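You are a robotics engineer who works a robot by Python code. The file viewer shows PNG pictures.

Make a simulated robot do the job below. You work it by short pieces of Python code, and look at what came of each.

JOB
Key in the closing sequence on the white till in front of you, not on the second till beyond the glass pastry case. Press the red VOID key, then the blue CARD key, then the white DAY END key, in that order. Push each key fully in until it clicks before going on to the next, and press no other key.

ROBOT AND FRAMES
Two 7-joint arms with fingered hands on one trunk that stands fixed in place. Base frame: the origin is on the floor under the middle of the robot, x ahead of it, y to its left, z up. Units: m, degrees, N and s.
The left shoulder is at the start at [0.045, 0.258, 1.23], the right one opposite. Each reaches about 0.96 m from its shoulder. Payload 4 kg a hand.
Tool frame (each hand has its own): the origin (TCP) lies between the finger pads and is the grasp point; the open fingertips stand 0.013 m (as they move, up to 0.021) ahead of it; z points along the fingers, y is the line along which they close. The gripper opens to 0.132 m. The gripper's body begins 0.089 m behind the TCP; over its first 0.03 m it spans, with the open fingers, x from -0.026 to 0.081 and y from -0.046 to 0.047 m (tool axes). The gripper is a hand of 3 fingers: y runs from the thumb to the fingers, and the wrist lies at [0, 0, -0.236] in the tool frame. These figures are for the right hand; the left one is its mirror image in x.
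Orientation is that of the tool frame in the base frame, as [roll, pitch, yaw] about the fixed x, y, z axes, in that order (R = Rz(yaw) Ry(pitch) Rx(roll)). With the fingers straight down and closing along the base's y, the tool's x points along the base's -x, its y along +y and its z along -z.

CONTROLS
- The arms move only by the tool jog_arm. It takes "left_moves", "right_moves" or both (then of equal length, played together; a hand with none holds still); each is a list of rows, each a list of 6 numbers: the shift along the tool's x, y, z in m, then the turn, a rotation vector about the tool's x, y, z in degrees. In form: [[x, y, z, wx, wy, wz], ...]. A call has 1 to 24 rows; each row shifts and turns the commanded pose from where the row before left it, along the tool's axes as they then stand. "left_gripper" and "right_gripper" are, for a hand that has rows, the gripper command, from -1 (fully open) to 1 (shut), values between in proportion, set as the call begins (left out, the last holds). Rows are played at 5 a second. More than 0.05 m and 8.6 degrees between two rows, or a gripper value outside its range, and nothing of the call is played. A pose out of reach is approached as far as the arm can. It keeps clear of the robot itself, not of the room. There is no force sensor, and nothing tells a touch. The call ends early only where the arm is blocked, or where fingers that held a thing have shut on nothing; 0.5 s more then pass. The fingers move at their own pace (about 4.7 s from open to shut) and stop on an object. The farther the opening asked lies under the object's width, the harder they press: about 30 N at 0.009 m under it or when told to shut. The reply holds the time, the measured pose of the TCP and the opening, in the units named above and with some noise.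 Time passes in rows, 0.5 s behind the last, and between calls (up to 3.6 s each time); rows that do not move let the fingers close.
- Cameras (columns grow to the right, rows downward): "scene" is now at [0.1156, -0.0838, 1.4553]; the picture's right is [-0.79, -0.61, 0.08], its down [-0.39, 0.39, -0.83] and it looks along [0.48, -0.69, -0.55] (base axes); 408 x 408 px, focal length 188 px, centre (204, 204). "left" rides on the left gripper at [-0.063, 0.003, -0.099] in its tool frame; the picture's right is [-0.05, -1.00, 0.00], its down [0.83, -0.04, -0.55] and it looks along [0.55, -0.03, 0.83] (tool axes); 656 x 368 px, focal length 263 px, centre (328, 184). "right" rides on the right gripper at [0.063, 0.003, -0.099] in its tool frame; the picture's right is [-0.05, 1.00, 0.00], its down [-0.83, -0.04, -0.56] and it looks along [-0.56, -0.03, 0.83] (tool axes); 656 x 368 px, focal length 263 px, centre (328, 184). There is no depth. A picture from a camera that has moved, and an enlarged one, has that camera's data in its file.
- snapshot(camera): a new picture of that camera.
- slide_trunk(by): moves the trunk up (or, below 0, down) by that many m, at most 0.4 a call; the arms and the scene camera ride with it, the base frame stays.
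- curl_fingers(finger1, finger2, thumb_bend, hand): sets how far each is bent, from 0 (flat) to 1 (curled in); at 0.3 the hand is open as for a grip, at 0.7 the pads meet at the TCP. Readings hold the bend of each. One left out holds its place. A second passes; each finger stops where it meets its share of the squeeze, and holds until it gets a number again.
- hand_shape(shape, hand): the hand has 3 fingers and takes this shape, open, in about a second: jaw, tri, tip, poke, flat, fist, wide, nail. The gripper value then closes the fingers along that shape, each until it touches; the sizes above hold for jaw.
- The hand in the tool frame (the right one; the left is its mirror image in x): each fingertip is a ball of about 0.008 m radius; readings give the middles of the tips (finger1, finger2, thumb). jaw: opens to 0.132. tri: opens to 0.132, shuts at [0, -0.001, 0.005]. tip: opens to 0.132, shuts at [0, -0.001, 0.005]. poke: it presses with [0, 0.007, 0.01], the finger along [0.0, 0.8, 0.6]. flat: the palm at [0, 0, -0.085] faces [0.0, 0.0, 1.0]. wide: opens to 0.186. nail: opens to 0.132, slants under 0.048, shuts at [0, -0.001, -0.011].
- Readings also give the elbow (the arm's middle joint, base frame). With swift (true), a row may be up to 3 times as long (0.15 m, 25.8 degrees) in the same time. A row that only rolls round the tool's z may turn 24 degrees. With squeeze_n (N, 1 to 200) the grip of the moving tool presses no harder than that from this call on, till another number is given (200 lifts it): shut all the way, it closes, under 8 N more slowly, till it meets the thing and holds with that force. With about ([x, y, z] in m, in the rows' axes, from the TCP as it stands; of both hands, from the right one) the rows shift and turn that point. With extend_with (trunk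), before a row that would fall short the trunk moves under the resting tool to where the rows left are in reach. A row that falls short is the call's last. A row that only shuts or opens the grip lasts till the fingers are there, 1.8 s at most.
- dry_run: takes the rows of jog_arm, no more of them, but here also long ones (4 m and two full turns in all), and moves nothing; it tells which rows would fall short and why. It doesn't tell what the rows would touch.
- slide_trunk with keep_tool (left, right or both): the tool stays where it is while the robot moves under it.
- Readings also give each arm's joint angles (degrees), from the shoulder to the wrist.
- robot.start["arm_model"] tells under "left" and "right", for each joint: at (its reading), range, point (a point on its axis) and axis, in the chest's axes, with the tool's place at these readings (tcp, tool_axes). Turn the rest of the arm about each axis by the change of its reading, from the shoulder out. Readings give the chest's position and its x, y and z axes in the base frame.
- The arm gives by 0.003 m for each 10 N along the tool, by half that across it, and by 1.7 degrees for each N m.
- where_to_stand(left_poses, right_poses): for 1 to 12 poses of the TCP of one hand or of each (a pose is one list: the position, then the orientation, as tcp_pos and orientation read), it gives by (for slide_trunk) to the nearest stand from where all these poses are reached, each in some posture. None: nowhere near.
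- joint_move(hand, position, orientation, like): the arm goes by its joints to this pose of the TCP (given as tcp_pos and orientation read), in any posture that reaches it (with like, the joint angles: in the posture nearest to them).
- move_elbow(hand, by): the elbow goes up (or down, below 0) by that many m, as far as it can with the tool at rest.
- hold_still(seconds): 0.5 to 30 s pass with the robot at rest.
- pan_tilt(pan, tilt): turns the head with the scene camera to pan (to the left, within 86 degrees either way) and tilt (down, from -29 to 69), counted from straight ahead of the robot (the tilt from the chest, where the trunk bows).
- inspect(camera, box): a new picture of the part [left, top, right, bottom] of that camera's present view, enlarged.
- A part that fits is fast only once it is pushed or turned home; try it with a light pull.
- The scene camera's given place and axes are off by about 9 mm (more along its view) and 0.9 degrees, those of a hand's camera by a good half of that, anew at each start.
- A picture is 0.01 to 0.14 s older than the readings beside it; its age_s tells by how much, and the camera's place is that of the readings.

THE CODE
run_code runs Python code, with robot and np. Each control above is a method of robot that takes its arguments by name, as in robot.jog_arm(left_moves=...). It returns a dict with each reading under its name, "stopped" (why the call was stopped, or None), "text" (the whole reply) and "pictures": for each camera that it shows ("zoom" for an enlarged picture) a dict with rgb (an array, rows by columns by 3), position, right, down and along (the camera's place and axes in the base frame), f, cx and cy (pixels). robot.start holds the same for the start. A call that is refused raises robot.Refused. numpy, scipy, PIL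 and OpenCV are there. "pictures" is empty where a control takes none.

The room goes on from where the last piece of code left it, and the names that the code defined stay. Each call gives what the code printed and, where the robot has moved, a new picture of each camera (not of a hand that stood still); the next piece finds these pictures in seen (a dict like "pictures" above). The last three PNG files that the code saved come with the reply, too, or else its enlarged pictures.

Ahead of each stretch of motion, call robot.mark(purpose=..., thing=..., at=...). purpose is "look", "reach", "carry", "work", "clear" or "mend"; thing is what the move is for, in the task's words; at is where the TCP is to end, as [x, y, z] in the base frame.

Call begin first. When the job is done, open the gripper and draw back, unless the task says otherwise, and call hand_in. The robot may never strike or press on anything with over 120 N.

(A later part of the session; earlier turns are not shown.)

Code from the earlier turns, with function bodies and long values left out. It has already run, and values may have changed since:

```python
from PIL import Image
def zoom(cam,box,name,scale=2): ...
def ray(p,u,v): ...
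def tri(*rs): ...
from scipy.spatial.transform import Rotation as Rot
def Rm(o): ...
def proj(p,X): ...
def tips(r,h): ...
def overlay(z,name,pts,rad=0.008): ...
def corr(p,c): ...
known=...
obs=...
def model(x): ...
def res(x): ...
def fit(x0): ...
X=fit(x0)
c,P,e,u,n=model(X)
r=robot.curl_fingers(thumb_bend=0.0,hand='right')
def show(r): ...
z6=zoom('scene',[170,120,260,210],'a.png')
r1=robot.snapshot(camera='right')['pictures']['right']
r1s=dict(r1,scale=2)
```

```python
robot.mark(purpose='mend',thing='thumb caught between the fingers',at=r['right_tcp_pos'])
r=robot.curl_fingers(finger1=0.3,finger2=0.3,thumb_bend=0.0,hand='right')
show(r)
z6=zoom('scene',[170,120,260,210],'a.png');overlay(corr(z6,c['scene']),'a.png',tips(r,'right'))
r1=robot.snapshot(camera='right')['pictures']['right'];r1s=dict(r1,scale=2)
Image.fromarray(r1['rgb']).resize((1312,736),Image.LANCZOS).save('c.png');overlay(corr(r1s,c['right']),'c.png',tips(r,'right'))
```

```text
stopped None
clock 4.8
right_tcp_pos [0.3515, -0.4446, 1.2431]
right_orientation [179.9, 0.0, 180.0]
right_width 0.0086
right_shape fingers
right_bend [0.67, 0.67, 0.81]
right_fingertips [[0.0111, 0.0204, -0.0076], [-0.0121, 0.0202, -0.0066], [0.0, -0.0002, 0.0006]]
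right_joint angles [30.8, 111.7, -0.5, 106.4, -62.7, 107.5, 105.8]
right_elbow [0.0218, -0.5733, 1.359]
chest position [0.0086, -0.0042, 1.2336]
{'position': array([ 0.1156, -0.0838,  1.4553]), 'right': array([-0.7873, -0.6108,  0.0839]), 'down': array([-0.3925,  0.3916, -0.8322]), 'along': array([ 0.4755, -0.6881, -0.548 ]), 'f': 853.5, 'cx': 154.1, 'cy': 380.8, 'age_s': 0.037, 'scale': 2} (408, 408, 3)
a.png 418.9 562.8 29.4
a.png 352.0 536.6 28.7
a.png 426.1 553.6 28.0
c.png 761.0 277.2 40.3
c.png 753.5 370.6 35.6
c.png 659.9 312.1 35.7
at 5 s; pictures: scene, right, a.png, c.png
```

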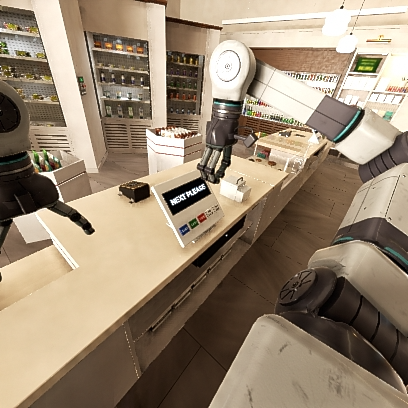

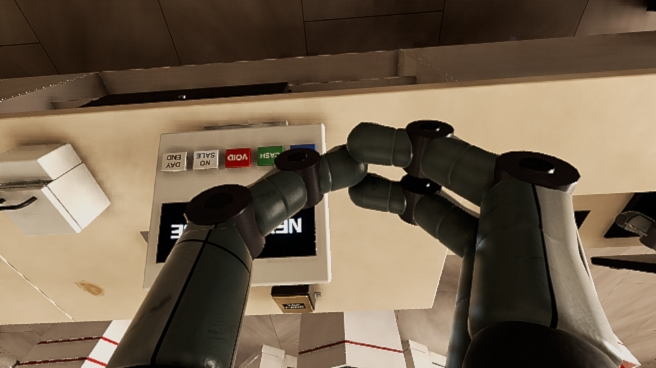

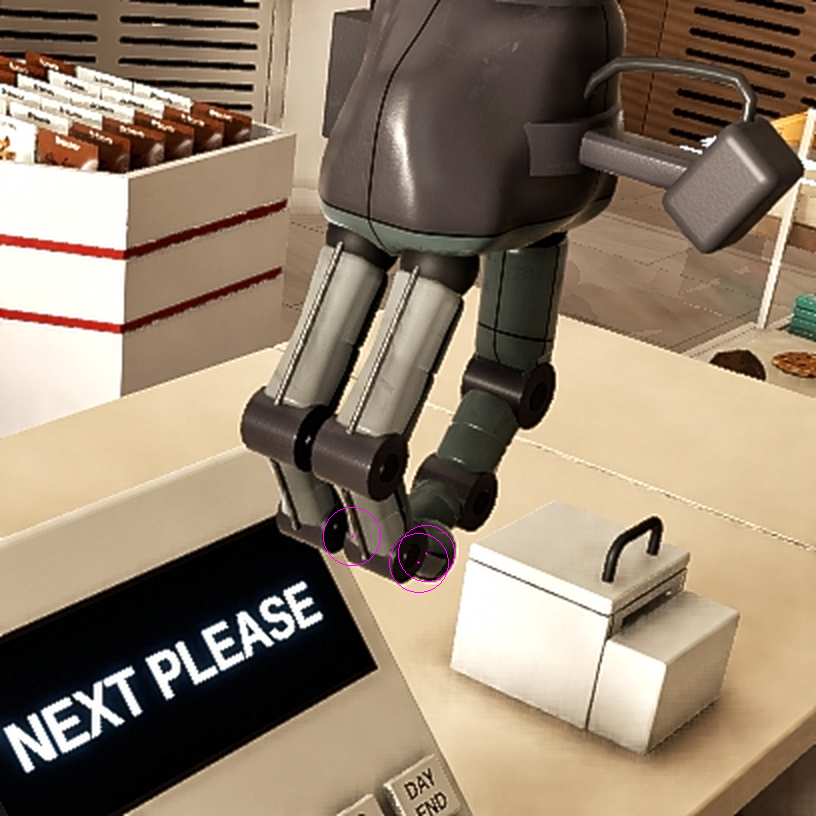

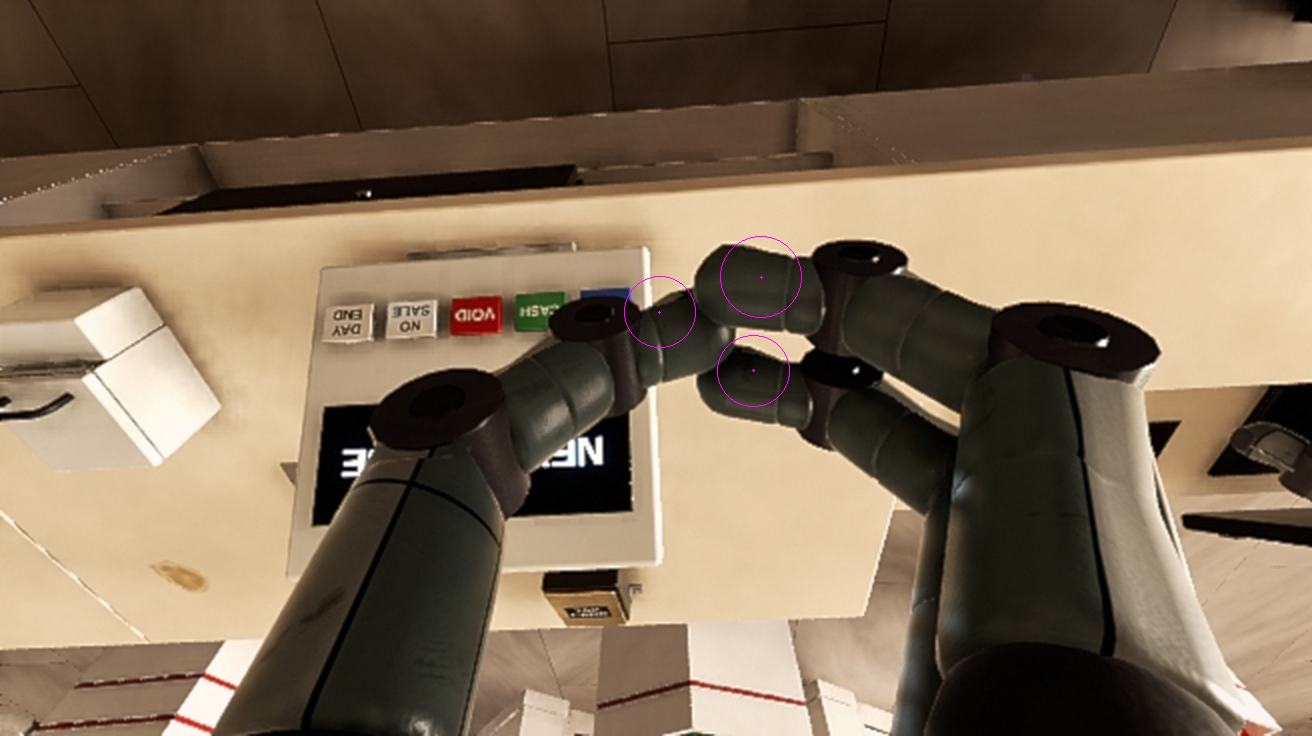

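```python
from scipy.spatial.transform import Slerp
def Rpress(a,b=0):
    a=np.radians(a);b=np.radians(b)
    nn=np.cos(b)*n+np.sin(b)*u
    y=np.cos(a)*e+np.sin(a)*nn;z=-np.cos(a)*nn+np.sin(a)*e
    return np.array([np.cross(y,z),y,z]).T
def torows(p0,R0,poses):
    rows=[]
    for p,R in poses:
        rows.append(list(R0.T@(p-p0))+list(np.degrees(Rot.from_matrix(R0.T@R).as_rotvec())));p0,R0=p,R
    return [[float(v) for v in q] for q in rows]
def seg(p0,R0,p1,R1,N,ease=True):
    sl=Slerp([0,1],Rot.from_matrix([R0,R1]));t=np.arange(1,N+1)/N
    if ease:t=t*t*(3-2*t)
    return [(p0+(p1-p0)*k,sl(min(k,1)).as_matrix()) for k in t]
p0=np.array(r['right_tcp_pos']);R0=Rm(r['right_orientation'])
tt=np.array([0,-.036,.014])
for a,b in[(15,0),(15,12)]:
    R1=Rpress(a,b)
    at=lambda k,d:P[k]+n*(d+.008)-R1@tt
    poses=[(at('VOID',.07),R1),(at('VOID',-.008),R1),(at('CARD',.03),R1),(at('CARD',-.008),R1),(at('DAYEND',.03),R1),(at('DAYEND',-.008),R1)]
    print(a,b,poses[0][0],Rot.from_matrix(R1).as_euler('xyz',degrees=True))
    print(robot.dry_run(right_moves=torows(p0,R0,poses))['text'])
r1=robot.snapshot(camera='right')['pictures']['right'];Image.fromarray(r1['rgb']).save('c.png')
```

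```text
15 0 [ 0.4258 -0.579   1.0149] [ 165.       49.5721 -179.4361]
every row is in reach
right fingertips at the last pose, as now bent (base frame): [[0.47, -0.675, 0.964], [0.486, -0.674, 0.982], [0.488, -0.693, 0.965]]
15 12 [ 0.4292 -0.579   1.0182] [ 165.       37.5721 -179.4361]
every row is in reach
right fingertips at the last pose, as now bent (base frame): [[0.474, -0.674, 0.971], [0.493, -0.674, 0.985], [0.491, -0.692, 0.968]]
at 5 s; pictures: scene, c.png
```

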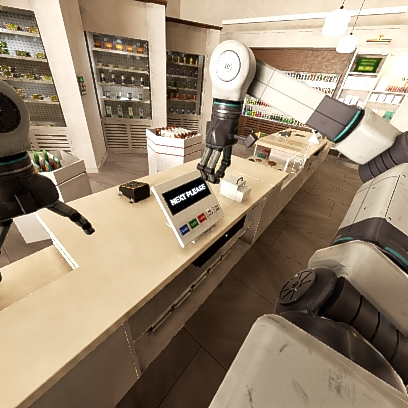

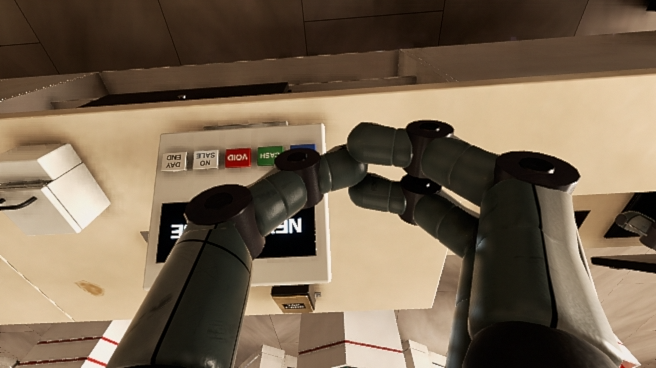

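```python
R1=Rpress(15,0)
p1=P['VOID']+n*(.07+.008)-R1@tt
robot.mark(purpose='reach',thing='red VOID key',at=p1.tolist())
r=robot.jog_arm(right_moves=torows(p0,R0,seg(p0,R0,p1,R1,15)))
show(r);print(p1)
pc,Rc=p1,R1
def views(r,box=[160,160,250,250]):
    z=zoom('scene',box,'a.png');overlay(corr(z,c['scene']),'a.png',tips(r,'right')+[P[k] for k in('CARD','VOID','DAYEND')])
    q=robot.snapshot(camera='right')['pictures']['right'];q=dict(q,scale=2)
    Image.fromarray(q['rgb']).resize((1312,736),Image.LANCZOS).save('c.png');overlay(corr(q,c['right']),'c.png',tips(r,'right')+[P[k] for k in('CARD','VOID','DAYEND')])
    return z,q
z8,q8=views(r);r8=r
```

```text
stopped None
clock 8.1
right_tcp_pos [0.4263, -0.5788, 1.0166]
right_orientation [165.3, 49.4, -179.3]
right_width 0.1556
right_shape fingers
right_bend [0.3, 0.3, 0.0]
right_fingertips [[0.0115, 0.0739, 0.0057], [-0.0122, 0.0743, 0.0052], [-0.0002, -0.0958, -0.0089]]
right_joint angles [90.4, 122.1, -103.1, 108.0, -45.3, 36.0, 38.0]
right_elbow [-0.1093, -0.5613, 1.2391]
chest position [0.0074, -0.0035, 1.2333]
[ 0.4258 -0.579   1.0149]
{'position': array([ 0.1149, -0.0844,  1.455 ]), 'right': array([-0.7873, -0.6109,  0.0834]), 'down': array([-0.3922,  0.3919, -0.8322]), 'along': array([ 0.4757, -0.6879, -0.5482]), 'f': 853.5, 'cx': 199.5, 'cy': 199.5, 'age_s': 0.029, 'scale': 2} (408, 408, 3)
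a.png 416.6 605.2 20.1
a.png 391.1 552.7 20.2
a.png 581.2 429.5 16.7
a.png 224.8 631.5 18.0
a.png 383.6 522.7 16.4
a.png 515.6 432.3 15.0
c.png 1008.6 244.4 37.1
c.png 979.9 339.4 33.3
c.png 226.2 364.6 37.1
c.png 791.6 168.0 19.7
c.png 510.6 204.7 21.8
c.png 163.7 250.1 24.4
at 8 s; pictures: scene, right, a.png, c.png
```

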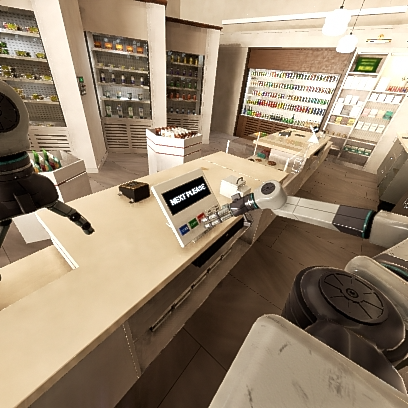

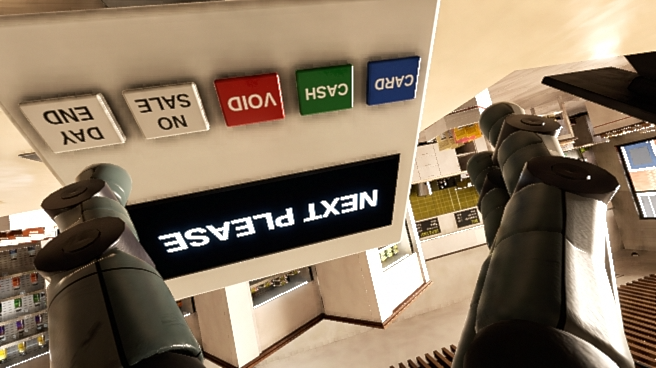

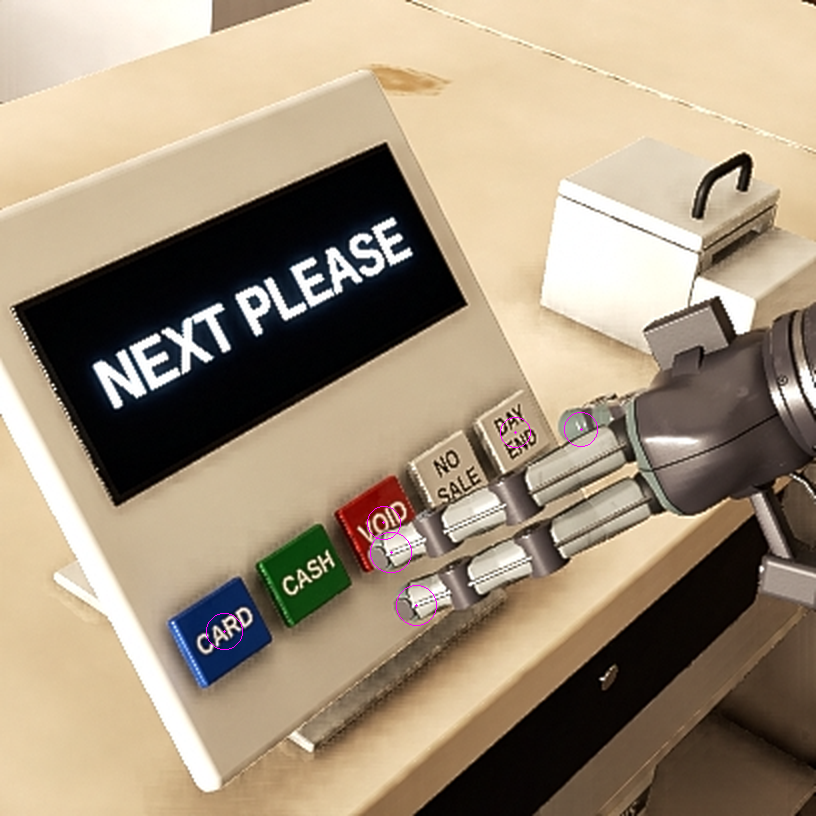

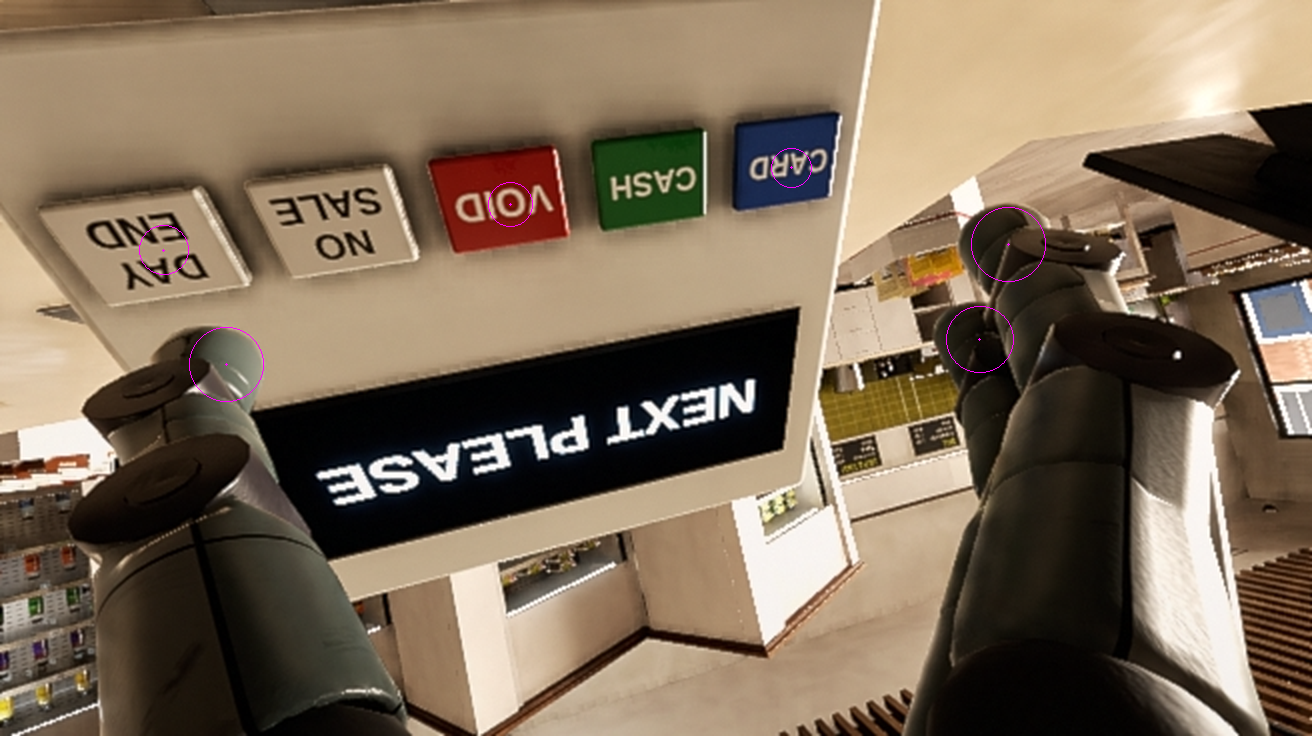

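```python
z9=zoom('right',[0,40,240,175],'a.png')
z10=zoom('right',[200,30,440,165],'b.png')
z11=zoom('scene',[176,192,236,252],'c.png')
```

```text
{'position': array([ 0.3134, -0.6043,  1.0315]), 'right': array([-0.1702,  0.9635,  0.2064]), 'down': array([ 0.144 , -0.1829,  0.9726]), 'along': array([ 0.9748,  0.1953, -0.1076]), 'f': 717.4, 'cx': 894.1, 'cy': 392.5, 'age_s': 0.033, 'scale': 2} (368, 656, 3)
{'position': array([ 0.3134, -0.6043,  1.0315]), 'right': array([-0.1702,  0.9635,  0.2064]), 'down': array([ 0.144 , -0.1829,  0.9726]), 'along': array([ 0.9748,  0.1953, -0.1076]), 'f': 717.4, 'cx': 349.8, 'cy': 419.8, 'age_s': 0.033, 'scale': 2} (368, 656, 3)
{'position': array([ 0.1149, -0.0844,  1.455 ]), 'right': array([-0.7873, -0.6109,  0.0834]), 'down': array([-0.3922,  0.3919, -0.8322]), 'along': array([ 0.4757, -0.6879, -0.5482]), 'f': 1280.3, 'cx': 190.4, 'cy': 81.6, 'age_s': 0.029, 'scale': 2} (408, 408, 3)
at 8 s; pictures: a.png, b.png, c.png
```

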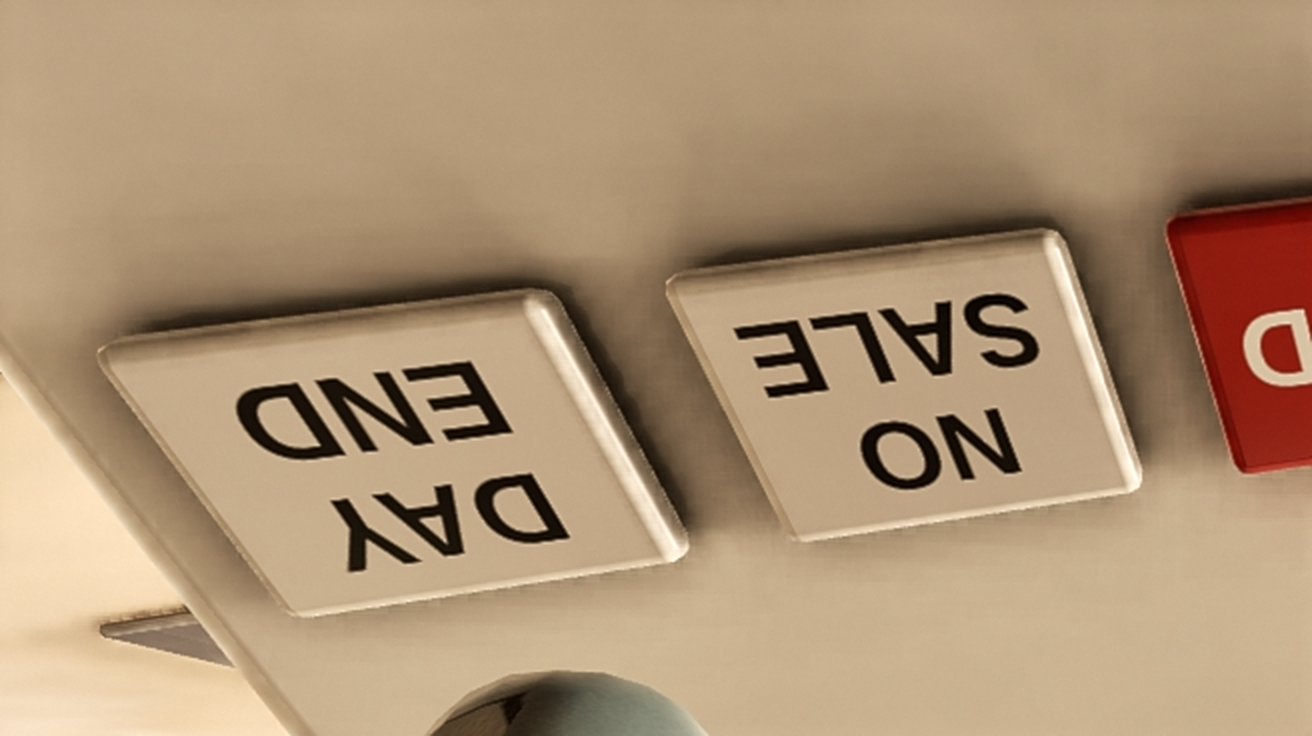

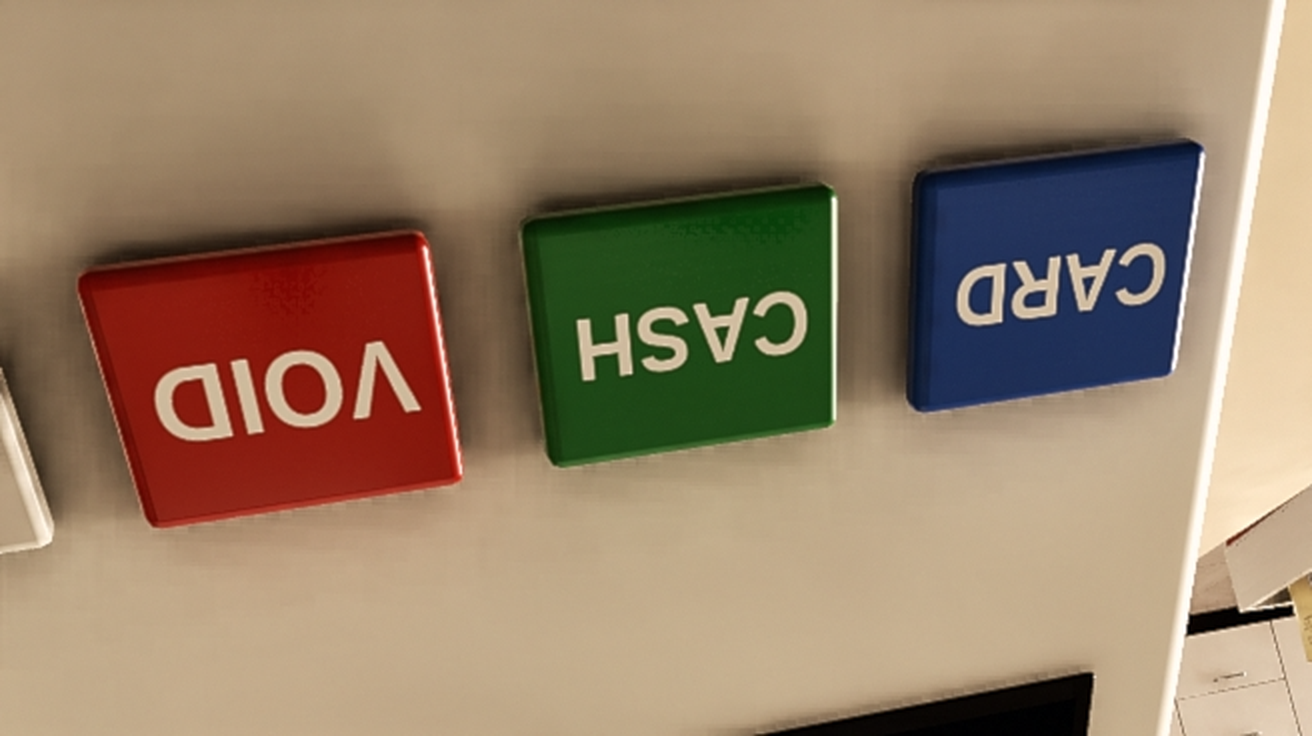

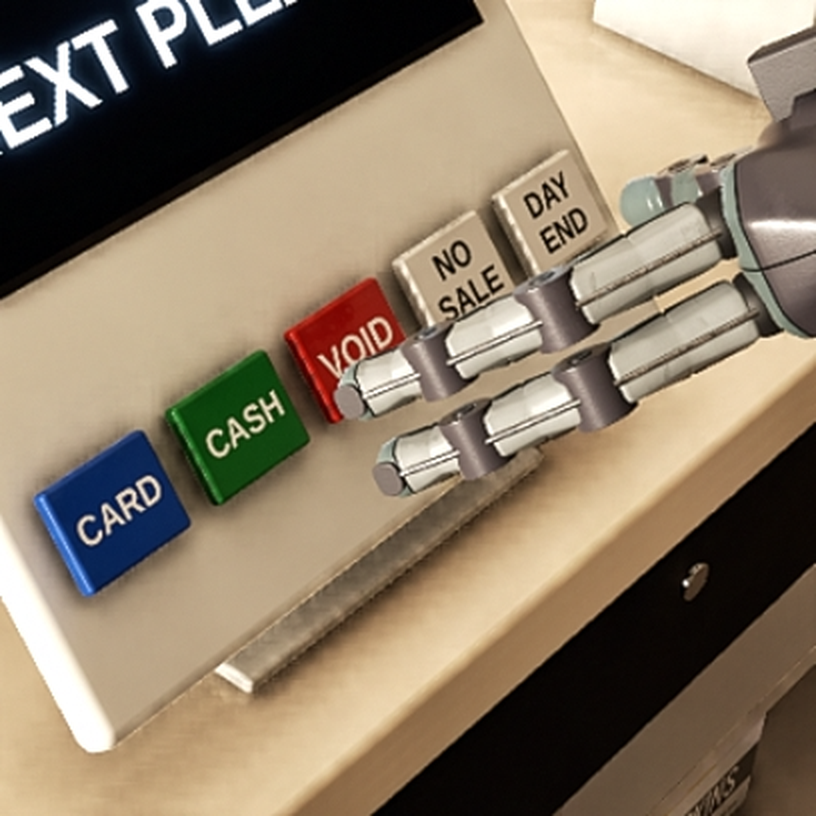

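```python
t8=tips(r8,'right')
known+=[('scene',z11,t8[0],(403,468),5),('scene',z11,t8[1],(364,391),5),('scene',z11,t8[2],(645,201),4),('right',q8,t8[2],(217,366),5),('right',q8,t8[0],(1003,245),5),('right',q8,t8[1],(973,338),5)]
obs+=[('right',z10,'VOID',(285,391),4),('right',z10,'CASH',(696,336),4),('right',z10,'CARD',(1064,284),4),('right',z9,'NOSALE',(916,398),5),('right',z9,'DAYEND',(410,468),5),
('right',z10,'sBL',(1094,672),4),('right',q8,'sTL',(783,450),2),('scene',z8,'sTR',(388,142),2),('scene',z8,'sBR',(467,304),2),('scene',z8,'sBL',(117,505),2),('scene',z8,'sTL',(12,306),2),
('scene',z11,'CARD',(120,510),3),('scene',z11,'CASH',(246,424),3),('scene',z11,'DAYEND',(555,212),3)]
X=fit(X);c,P,e,u,n=model(X)
```

```text
cost 20.33038746075259 127
scene [-0.0118  0.0034 -0.0119] [-0.0122 -0.4439 -1.2892]
right [ 0.0016  0.0061 -0.0006] [-0.4836 -0.5849  0.4918]
left [ 0.0039 -0.0028 -0.0037] [-0.304  -0.4133  0.6589]
[ 0.5003 -0.6105  0.9488  0.0034  0.8517  0.0562  0.0087  0.1288  0.0714
  0.1685  0.1492 -0.0579  0.2088  0.0217  0.0161] [0.0009 0.0006 0.0005 0.0036 0.0075 0.0002 0.0008 0.0005 0.0005 0.0006
 0.0008 0.0009 0.0013 0.0007 0.0007] [ 0.1973 48.8011]
CARD [ 0.4999 -0.498   0.9488]
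CASH [ 0.5001 -0.5542  0.9488]
VOID [ 0.5003 -0.6105  0.9488]
NOSALE [ 0.5005 -0.6667  0.9488]
DAYEND [ 0.5006 -0.7229  0.9488]
sBL [ 0.5526 -0.4815  0.9975]
sBR [ 0.5535 -0.7391  0.9975]
sTL [ 0.6166 -0.4812  1.0705]
sTR [ 0.6175 -0.7389  1.0705]
pBL [ 0.4681 -0.4614  0.8995]
pBR [ 0.4692 -0.7597  0.8995]
pTL [ 0.6438 -0.4608  1.1001]
pTR [ 0.6448 -0.7591  1.1001]
cBL [ 0.4892 -0.4763  0.9366]
[ 0.1  0.2  0.2  0.2  0.1 -0.8 -0.3 -0.1 -0.8 -0.4 -0.1 -0.3 -0.8  1.1
  0.4 -0.8 -0.6 -0.   0.6  0.4 -0.2  0.1 -0.  -0.2  0.4  0.9  0.9  0.7
  0.5 -0.4  1.   0.2 -0.2 -0.6  0.2 -0.1 -0.4 -0.1 -0.   0.   0.6  0.1
 -0.2  0.1  0.1 -0.5  0.2  0.1  0.5 -0.4 -0.9  0.3 -0.1  0.   0.1 -0.2
 -0.6  0.2 -0.5  0.   0.8 -0.3 -0.3 -0.3 -0.8 -0.   0.1 -1.2 -0.6  0.1
  0.5 -0.  -0.4  0.2  0.4 -0.7  0.6 -0.5  0.2  0.3  0.1 -0.2 -0.5 -0.2
 -0.2  0.4  0.7 -0.3  0.1 -0.6 -0.3  0.5  0.7  0.4 -0.1 -0.2 -0.2  0.5
 -0.8  0.9  0.5  0.4 -0.2  0.3 -0.5  0.5  0.5  0.1 -1.5  0.4 -1.5 -0.
 -0.6 -1.6  0.3  1.3 -0.1 -1.  -1.2  1.   0.8 -0.6 -0.8 -0.6 -0.9  1.4
  0.4]
at 8 s; pictures: none, as the robot has not moved
```

```python
tt=np.array(r['right_fingertips'][2])
R2=Rpress(28,0)
at=lambda k,d:P[k]+n*(d+.008)-R2@tt
def go(poses):
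    global pc,Rc
    r=robot.jog_arm(right_moves=torows(pc,Rc,poses));pc,Rc=poses[-1]
    return r
def rel(r,k):
    d=tips(r,'right')[2]-P[k]
    print(k,'thumb e,u,gap mm',np.round(1000*np.array([d@e,d@u,d@n-.008]),1),'tcp err mm',np.round(1000*(np.array(r['right_tcp_pos'])-pc),1),'rot',np.round(np.degrees(Rot.from_matrix(Rc.T@Rm(r['right_orientation'])).as_rotvec()),2),'tip',r['right_fingertips'][2],r['stopped'])
    return np.array([d@e,d@u,d@n-.008])
robot.mark(purpose='reach',thing='red VOID key',at=at('VOID',.015).tolist())
r=go(seg(pc,Rc,at('VOID',.015),R2,8));d=rel(r,'VOID')
zh=zoom('right',[20,120,220,232],'b.png')
if r['stopped'] is None and np.abs(d-[0,0,.015]).max()<.005:
    robot.mark(purpose='work',thing='red VOID key',at=at('VOID',-.008).tolist())
    r=go(seg(pc,Rc,at('VOID',-.008),R2,6));d=rel(r,'VOID')
show(r)
zv=zoom('right',[20,120,220,232],'c.png')
zw=zoom('scene',[160,170,240,250],'a.png')
```

```text
VOID thumb e,u,gap mm [-2.1  1.5 15.7] tcp err mm [ 0.5 -2.1  1.6] rot [-0.    0.09  0.05] tip [-0.0002, -0.0958, -0.0089] None
{'position': array([ 0.3483, -0.5674,  1.0006]), 'right': array([-0.3212,  0.8803,  0.3491]), 'down': array([ 0.198 , -0.298 ,  0.9338]), 'along': array([ 0.926 ,  0.3691, -0.0786]), 'f': 863.2, 'cx': 1010.2, 'cy': 210.2, 'age_s': 0.038, 'scale': 2} (368, 656, 3)
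VOID thumb e,u,gap mm [-0.5 -0.4 -1.4] tcp err mm [-3.2 -2.   2.6] rot [1.55 0.03 0.16] tip [-0.0002, -0.0936, -0.0078] None
stopped None
clock 11.7
right_tcp_pos [0.4687, -0.5238, 0.9757]
right_orientation [153.4, 48.7, -180.0]
right_width 0.1546
right_shape fingers
right_bend [0.3, 0.3, 0.01]
right_fingertips [[0.0115, 0.0739, 0.0057], [-0.0122, 0.0743, 0.0052], [-0.0002, -0.0936, -0.0078]]
right_joint angles [96.7, 111.1, -114.6, 102.9, -35.8, 37.2, 30.3]
right_elbow [-0.0513, -0.5838, 1.2159]
chest position [0.0061, -0.0026, 1.2333]
{'position': array([ 0.3622, -0.5652,  0.989 ]), 'right': array([-0.3027,  0.8929,  0.3332]), 'down': array([ 0.1894, -0.2863,  0.9393]), 'along': array([ 0.9341,  0.3474, -0.0824]), 'f': 863.2, 'cx': 1010.2, 'cy': 210.2, 'age_s': 0.025, 'scale': 2} (368, 656, 3)
{'position': array([ 0.1121, -0.0831,  1.4557]), 'right': array([-0.7878, -0.6104,  0.0824]), 'down': array([-0.3904,  0.3914, -0.8333]), 'along': array([ 0.4764, -0.6887, -0.5466]), 'f': 960.2, 'cx': 224.4, 'cy': 173.4, 'age_s': 0.021, 'scale': 2} (408, 408, 3)
at 12 s; pictures: scene, right, b.png, c.png, a.png
```

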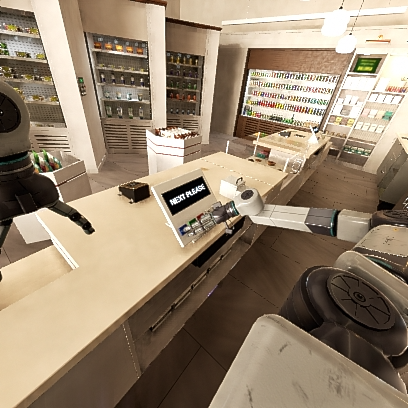

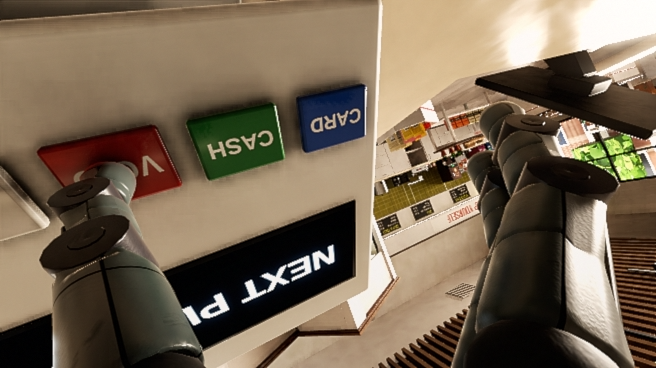

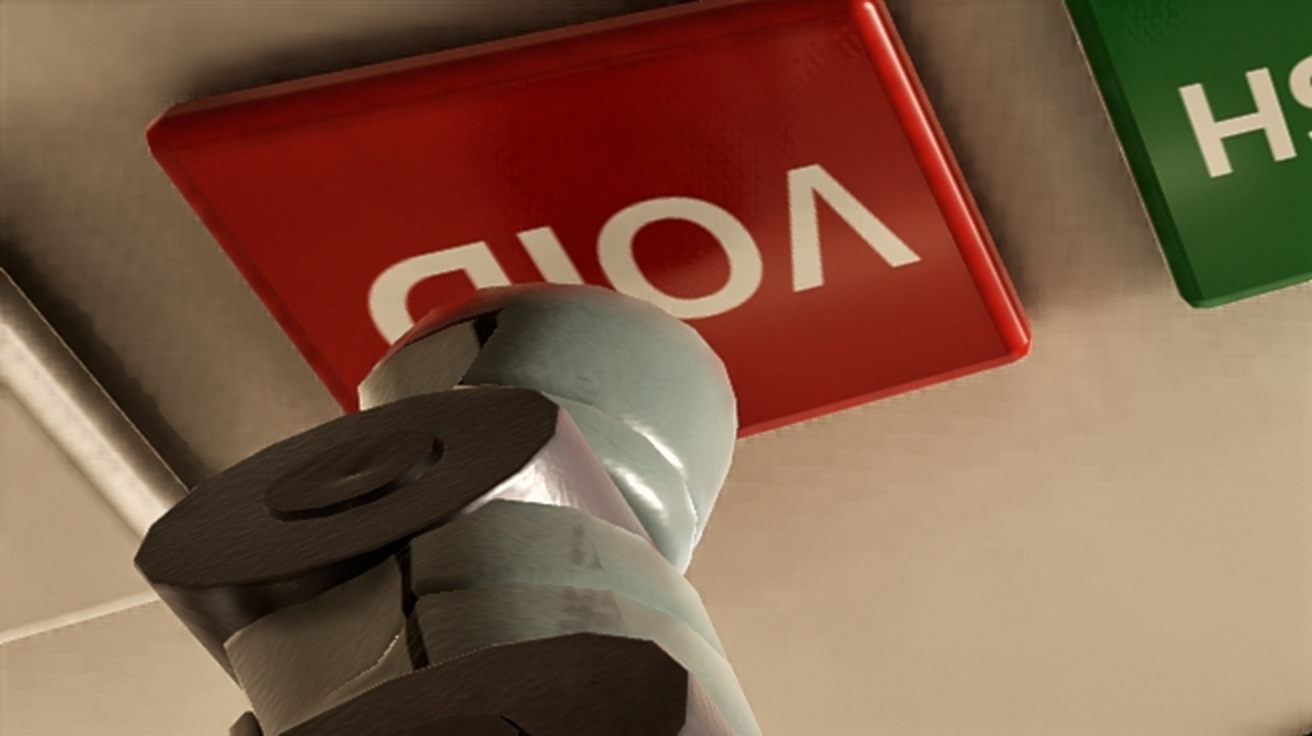

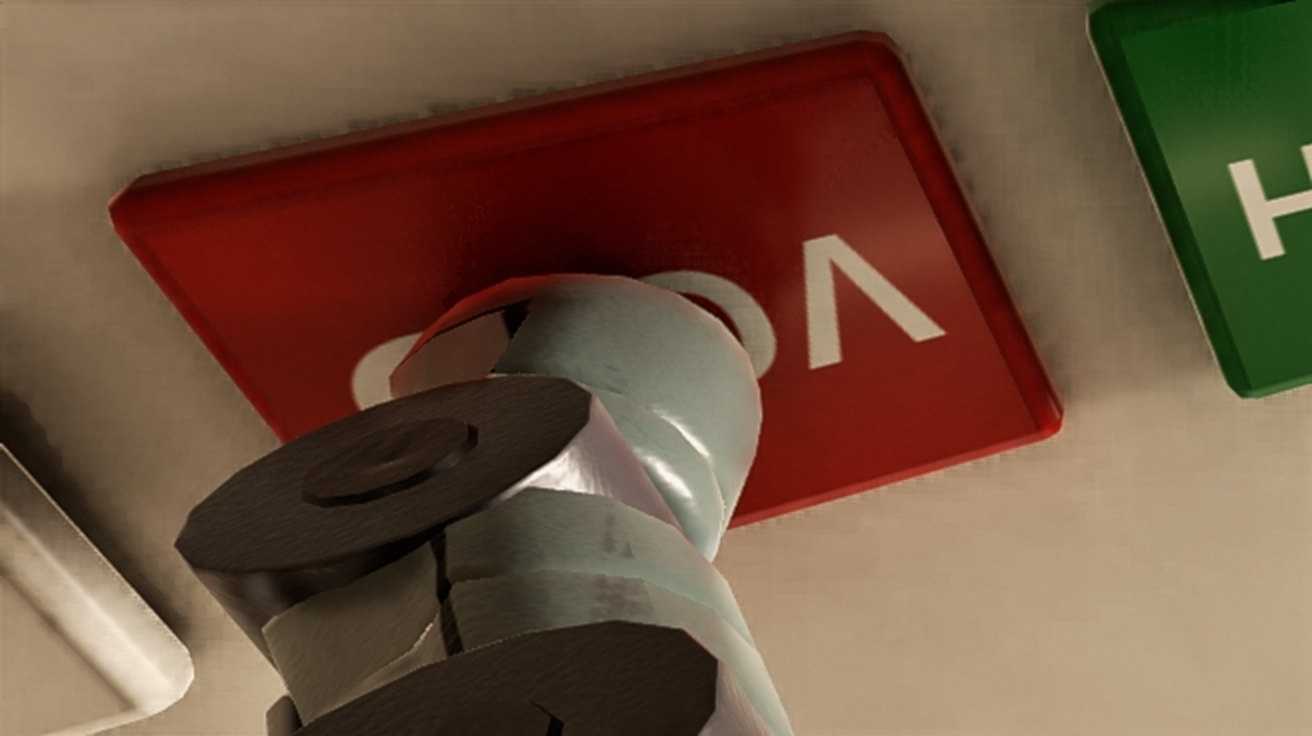

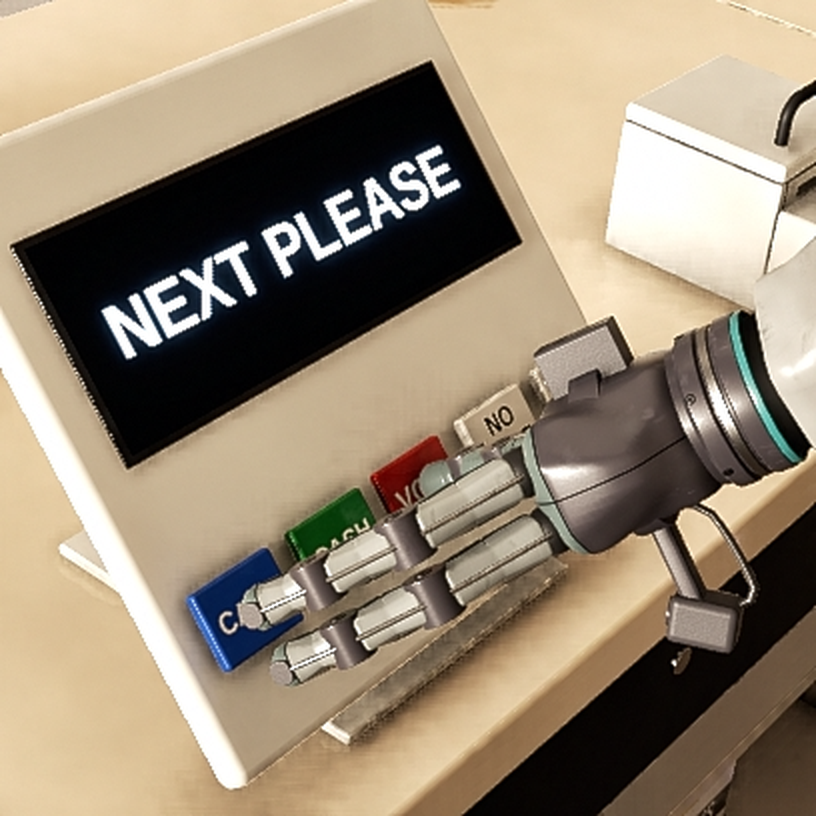

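```python
def onplane(z,cam,uv,dep=0):
    o,dv=ray(corr(z,c[cam]),*uv);t=((P['VOID']-dep*n-o)@n)/(dv@n);x=o+t*dv-P['VOID'];return np.array([x@e,x@u])*1000
print('hover V',onplane(zh,'right',(920,262)),onplane(zh,'right',(792,292)),'H',onplane(zh,'right',(1211,178)),onplane(zh,'right',(1179,87)))
print('press H',onplane(zv,'right',(1262,260)),onplane(zv,'right',(1228,163)))
for dep in(0,.002,.003,.004,.005,.006): print(dep,onplane(zv,'right',(946,335),dep),onplane(zv,'right',(810,368),dep))
zx=zoom('scene',[174,200,222,240],'a.png')
```

```text
hover V [17.8265  5.4024] [8.7515 5.244 ] H [40.6157  4.42  ] [40.6814 -3.8725]
press H [40.7926  5.5619] [40.8272 -2.7613]
0 [18.5702  5.107 ] [9.7415 4.9808]
0.002 [18.1735  6.0124] [9.2134 5.8843]
0.003 [17.9752  6.4651] [8.9494 6.336 ]
0.004 [17.7768  6.9177] [8.6854 6.7878]
0.005 [17.5785  7.3704] [8.4213 7.2395]
0.006 [17.3801  7.8231] [8.1573 7.6913]
{'position': array([ 0.1121, -0.0831,  1.4557]), 'right': array([-0.7878, -0.6104,  0.0824]), 'down': array([-0.3904,  0.3914, -0.8333]), 'along': array([ 0.4764, -0.6887, -0.5466]), 'f': 1600.4, 'cx': 255.0, 'cy': 68.0, 'age_s': 0.021, 'scale': 2} (408, 408, 3)
at 12 s; pictures: a.png
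```

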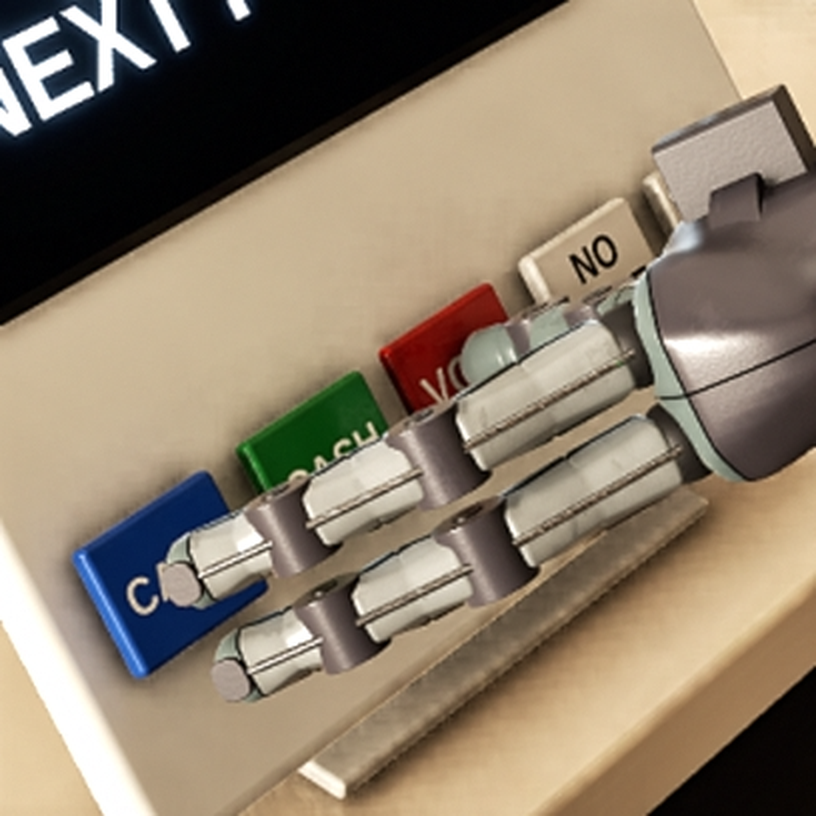

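```python
robot.mark(purpose='work',thing='red VOID key',at=at('VOID',-.013).tolist())
r=go(seg(pc,Rc,at('VOID',-.013),R2,2,False));d=rel(r,'VOID')
zv2=zoom('right',[20,120,220,232],'c.png')
```

```text
VOID thumb e,u,gap mm [-2.6  0.9 -1.3] tcp err mm [-3.9 -1.1  5. ] rot [2.72 0.09 0.27] tip [-0.0003, -0.0951, -0.0099] None
{'position': array([ 0.3627, -0.563 ,  0.986 ]), 'right': array([-0.2874,  0.902 ,  0.3223]), 'down': array([ 0.1833, -0.2786,  0.9428]), 'along': array([ 0.9401,  0.3301, -0.0852]), 'f': 863.2, 'cx': 1010.2, 'cy': 210.2, 'age_s': 0.028, 'scale': 2} (368, 656, 3)
at 13 s; pictures: scene, c.png
```

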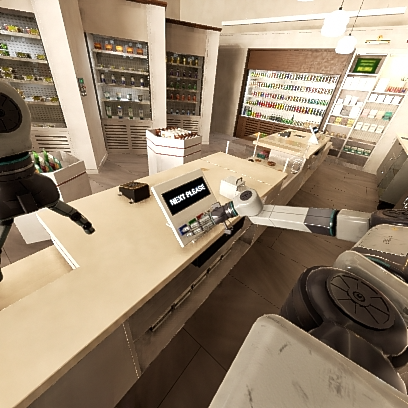

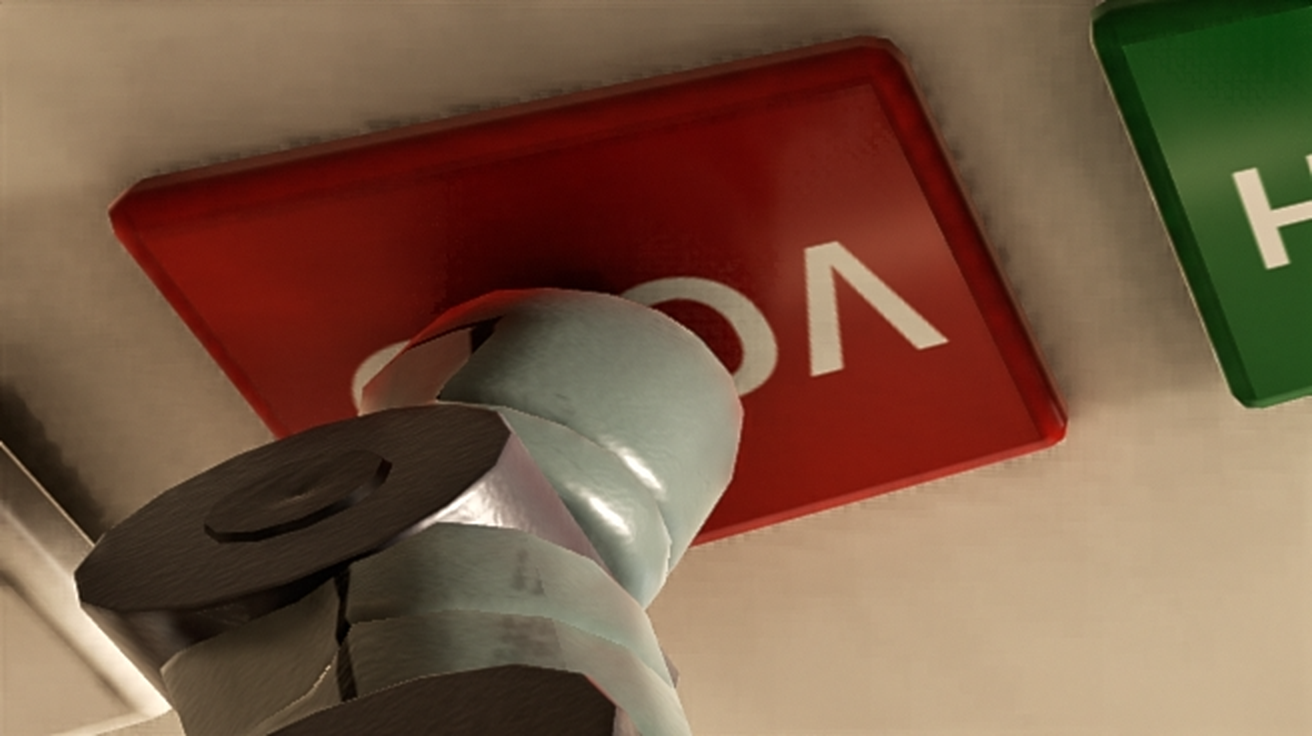

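```python
def hop(k0,k1,d0,N,top=.03,d1=.015):
    out=[(at(k0,d0+.006),R2),(at(k0,.006),R2),(at(k0,.018),R2)]
    for i in range(1,N+1):
        t=i/N;w=t*t*(3-2*t)
        dd=(.018*(1-t)+d1*t)+(top-.016)*np.sin(np.pi*t)**.7 if i<N else d1
        out.append((at(k0,dd)*(1-w)+at(k1,dd)*w,R2))
    return out
robot.mark(purpose='reach',thing='blue CARD key',at=at('CARD',.015).tolist())
r=go(hop('VOID','CARD',-.013,7));d=rel(r,'CARD')
zh=zoom('right',[0,100,240,235],'b.png')
if r['stopped'] is None and np.abs(d-[0,0,.015]).max()<.005:
    robot.mark(purpose='work',thing='blue CARD key',at=at('CARD',-.012).tolist())
    r=go(seg(pc,Rc,at('CARD',-.012),R2,7));d=rel(r,'CARD')
show(r)
zv=zoom('right',[0,100,240,235],'c.png')
zw=zoom('scene',[160,170,240,250],'a.png')
```

```text
CARD thumb e,u,gap mm [-2.2  0.7 16.9] tcp err mm [-0.6 -1.2  1.5] rot [-0.    0.09  0.05] tip [-0.0002, -0.0964, -0.0098] None
{'position': array([ 0.3468, -0.4555,  1.0007]), 'right': array([-0.3204,  0.8808,  0.3487]), 'down': array([ 0.1966, -0.2983,  0.934 ]), 'along': array([ 0.9266,  0.3678, -0.0775]), 'f': 717.4, 'cx': 894.1, 'cy': 229.0, 'age_s': 0.017, 'scale': 2} (368, 656, 3)
CARD thumb e,u,gap mm [-2.   0.8 -0.9] tcp err mm [-4.6 -0.9  4.7] rot [ 2.25 -0.03 -0.16] tip [-0.0003, -0.0951, -0.0097] None
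stopped None
clock 16.9
right_tcp_pos [0.4699, -0.4102, 0.9751]
right_orientation [154.4, 48.9, -179.6]
right_width 0.1545
right_shape fingers
right_bend [0.3, 0.3, 0.0]
right_fingertips [[0.0115, 0.0739, 0.0057], [-0.0122, 0.0743, 0.0052], [-0.0003, -0.0951, -0.0097]]
right_joint angles [86.4, 109.1, -108.2, 118.4, -46.7, 21.4, 45.2]
right_elbow [-0.0389, -0.5905, 1.2315]
chest position [0.005, -0.0009, 1.2328]
{'position': array([ 0.3614, -0.451 ,  0.987 ]), 'right': array([-0.2984,  0.8995,  0.3191]), 'down': array([ 0.1833, -0.2741,  0.944 ]), 'along': array([ 0.9367,  0.3402, -0.083 ]), 'f': 717.4, 'cx': 894.1, 'cy': 229.0, 'age_s': 0.038, 'scale': 2} (368, 656, 3)
{'position': array([ 0.1115, -0.0819,  1.4546]), 'right': array([-0.7877, -0.6105,  0.083 ]), 'down': array([-0.3906,  0.3906, -0.8336]), 'along': array([ 0.4764, -0.689 , -0.5461]), 'f': 960.2, 'cx': 224.4, 'cy': 173.4, 'age_s': 0.033, 'scale': 2} (408, 408, 3)
at 17 s; pictures: scene, right, b.png, c.png, a.png
```

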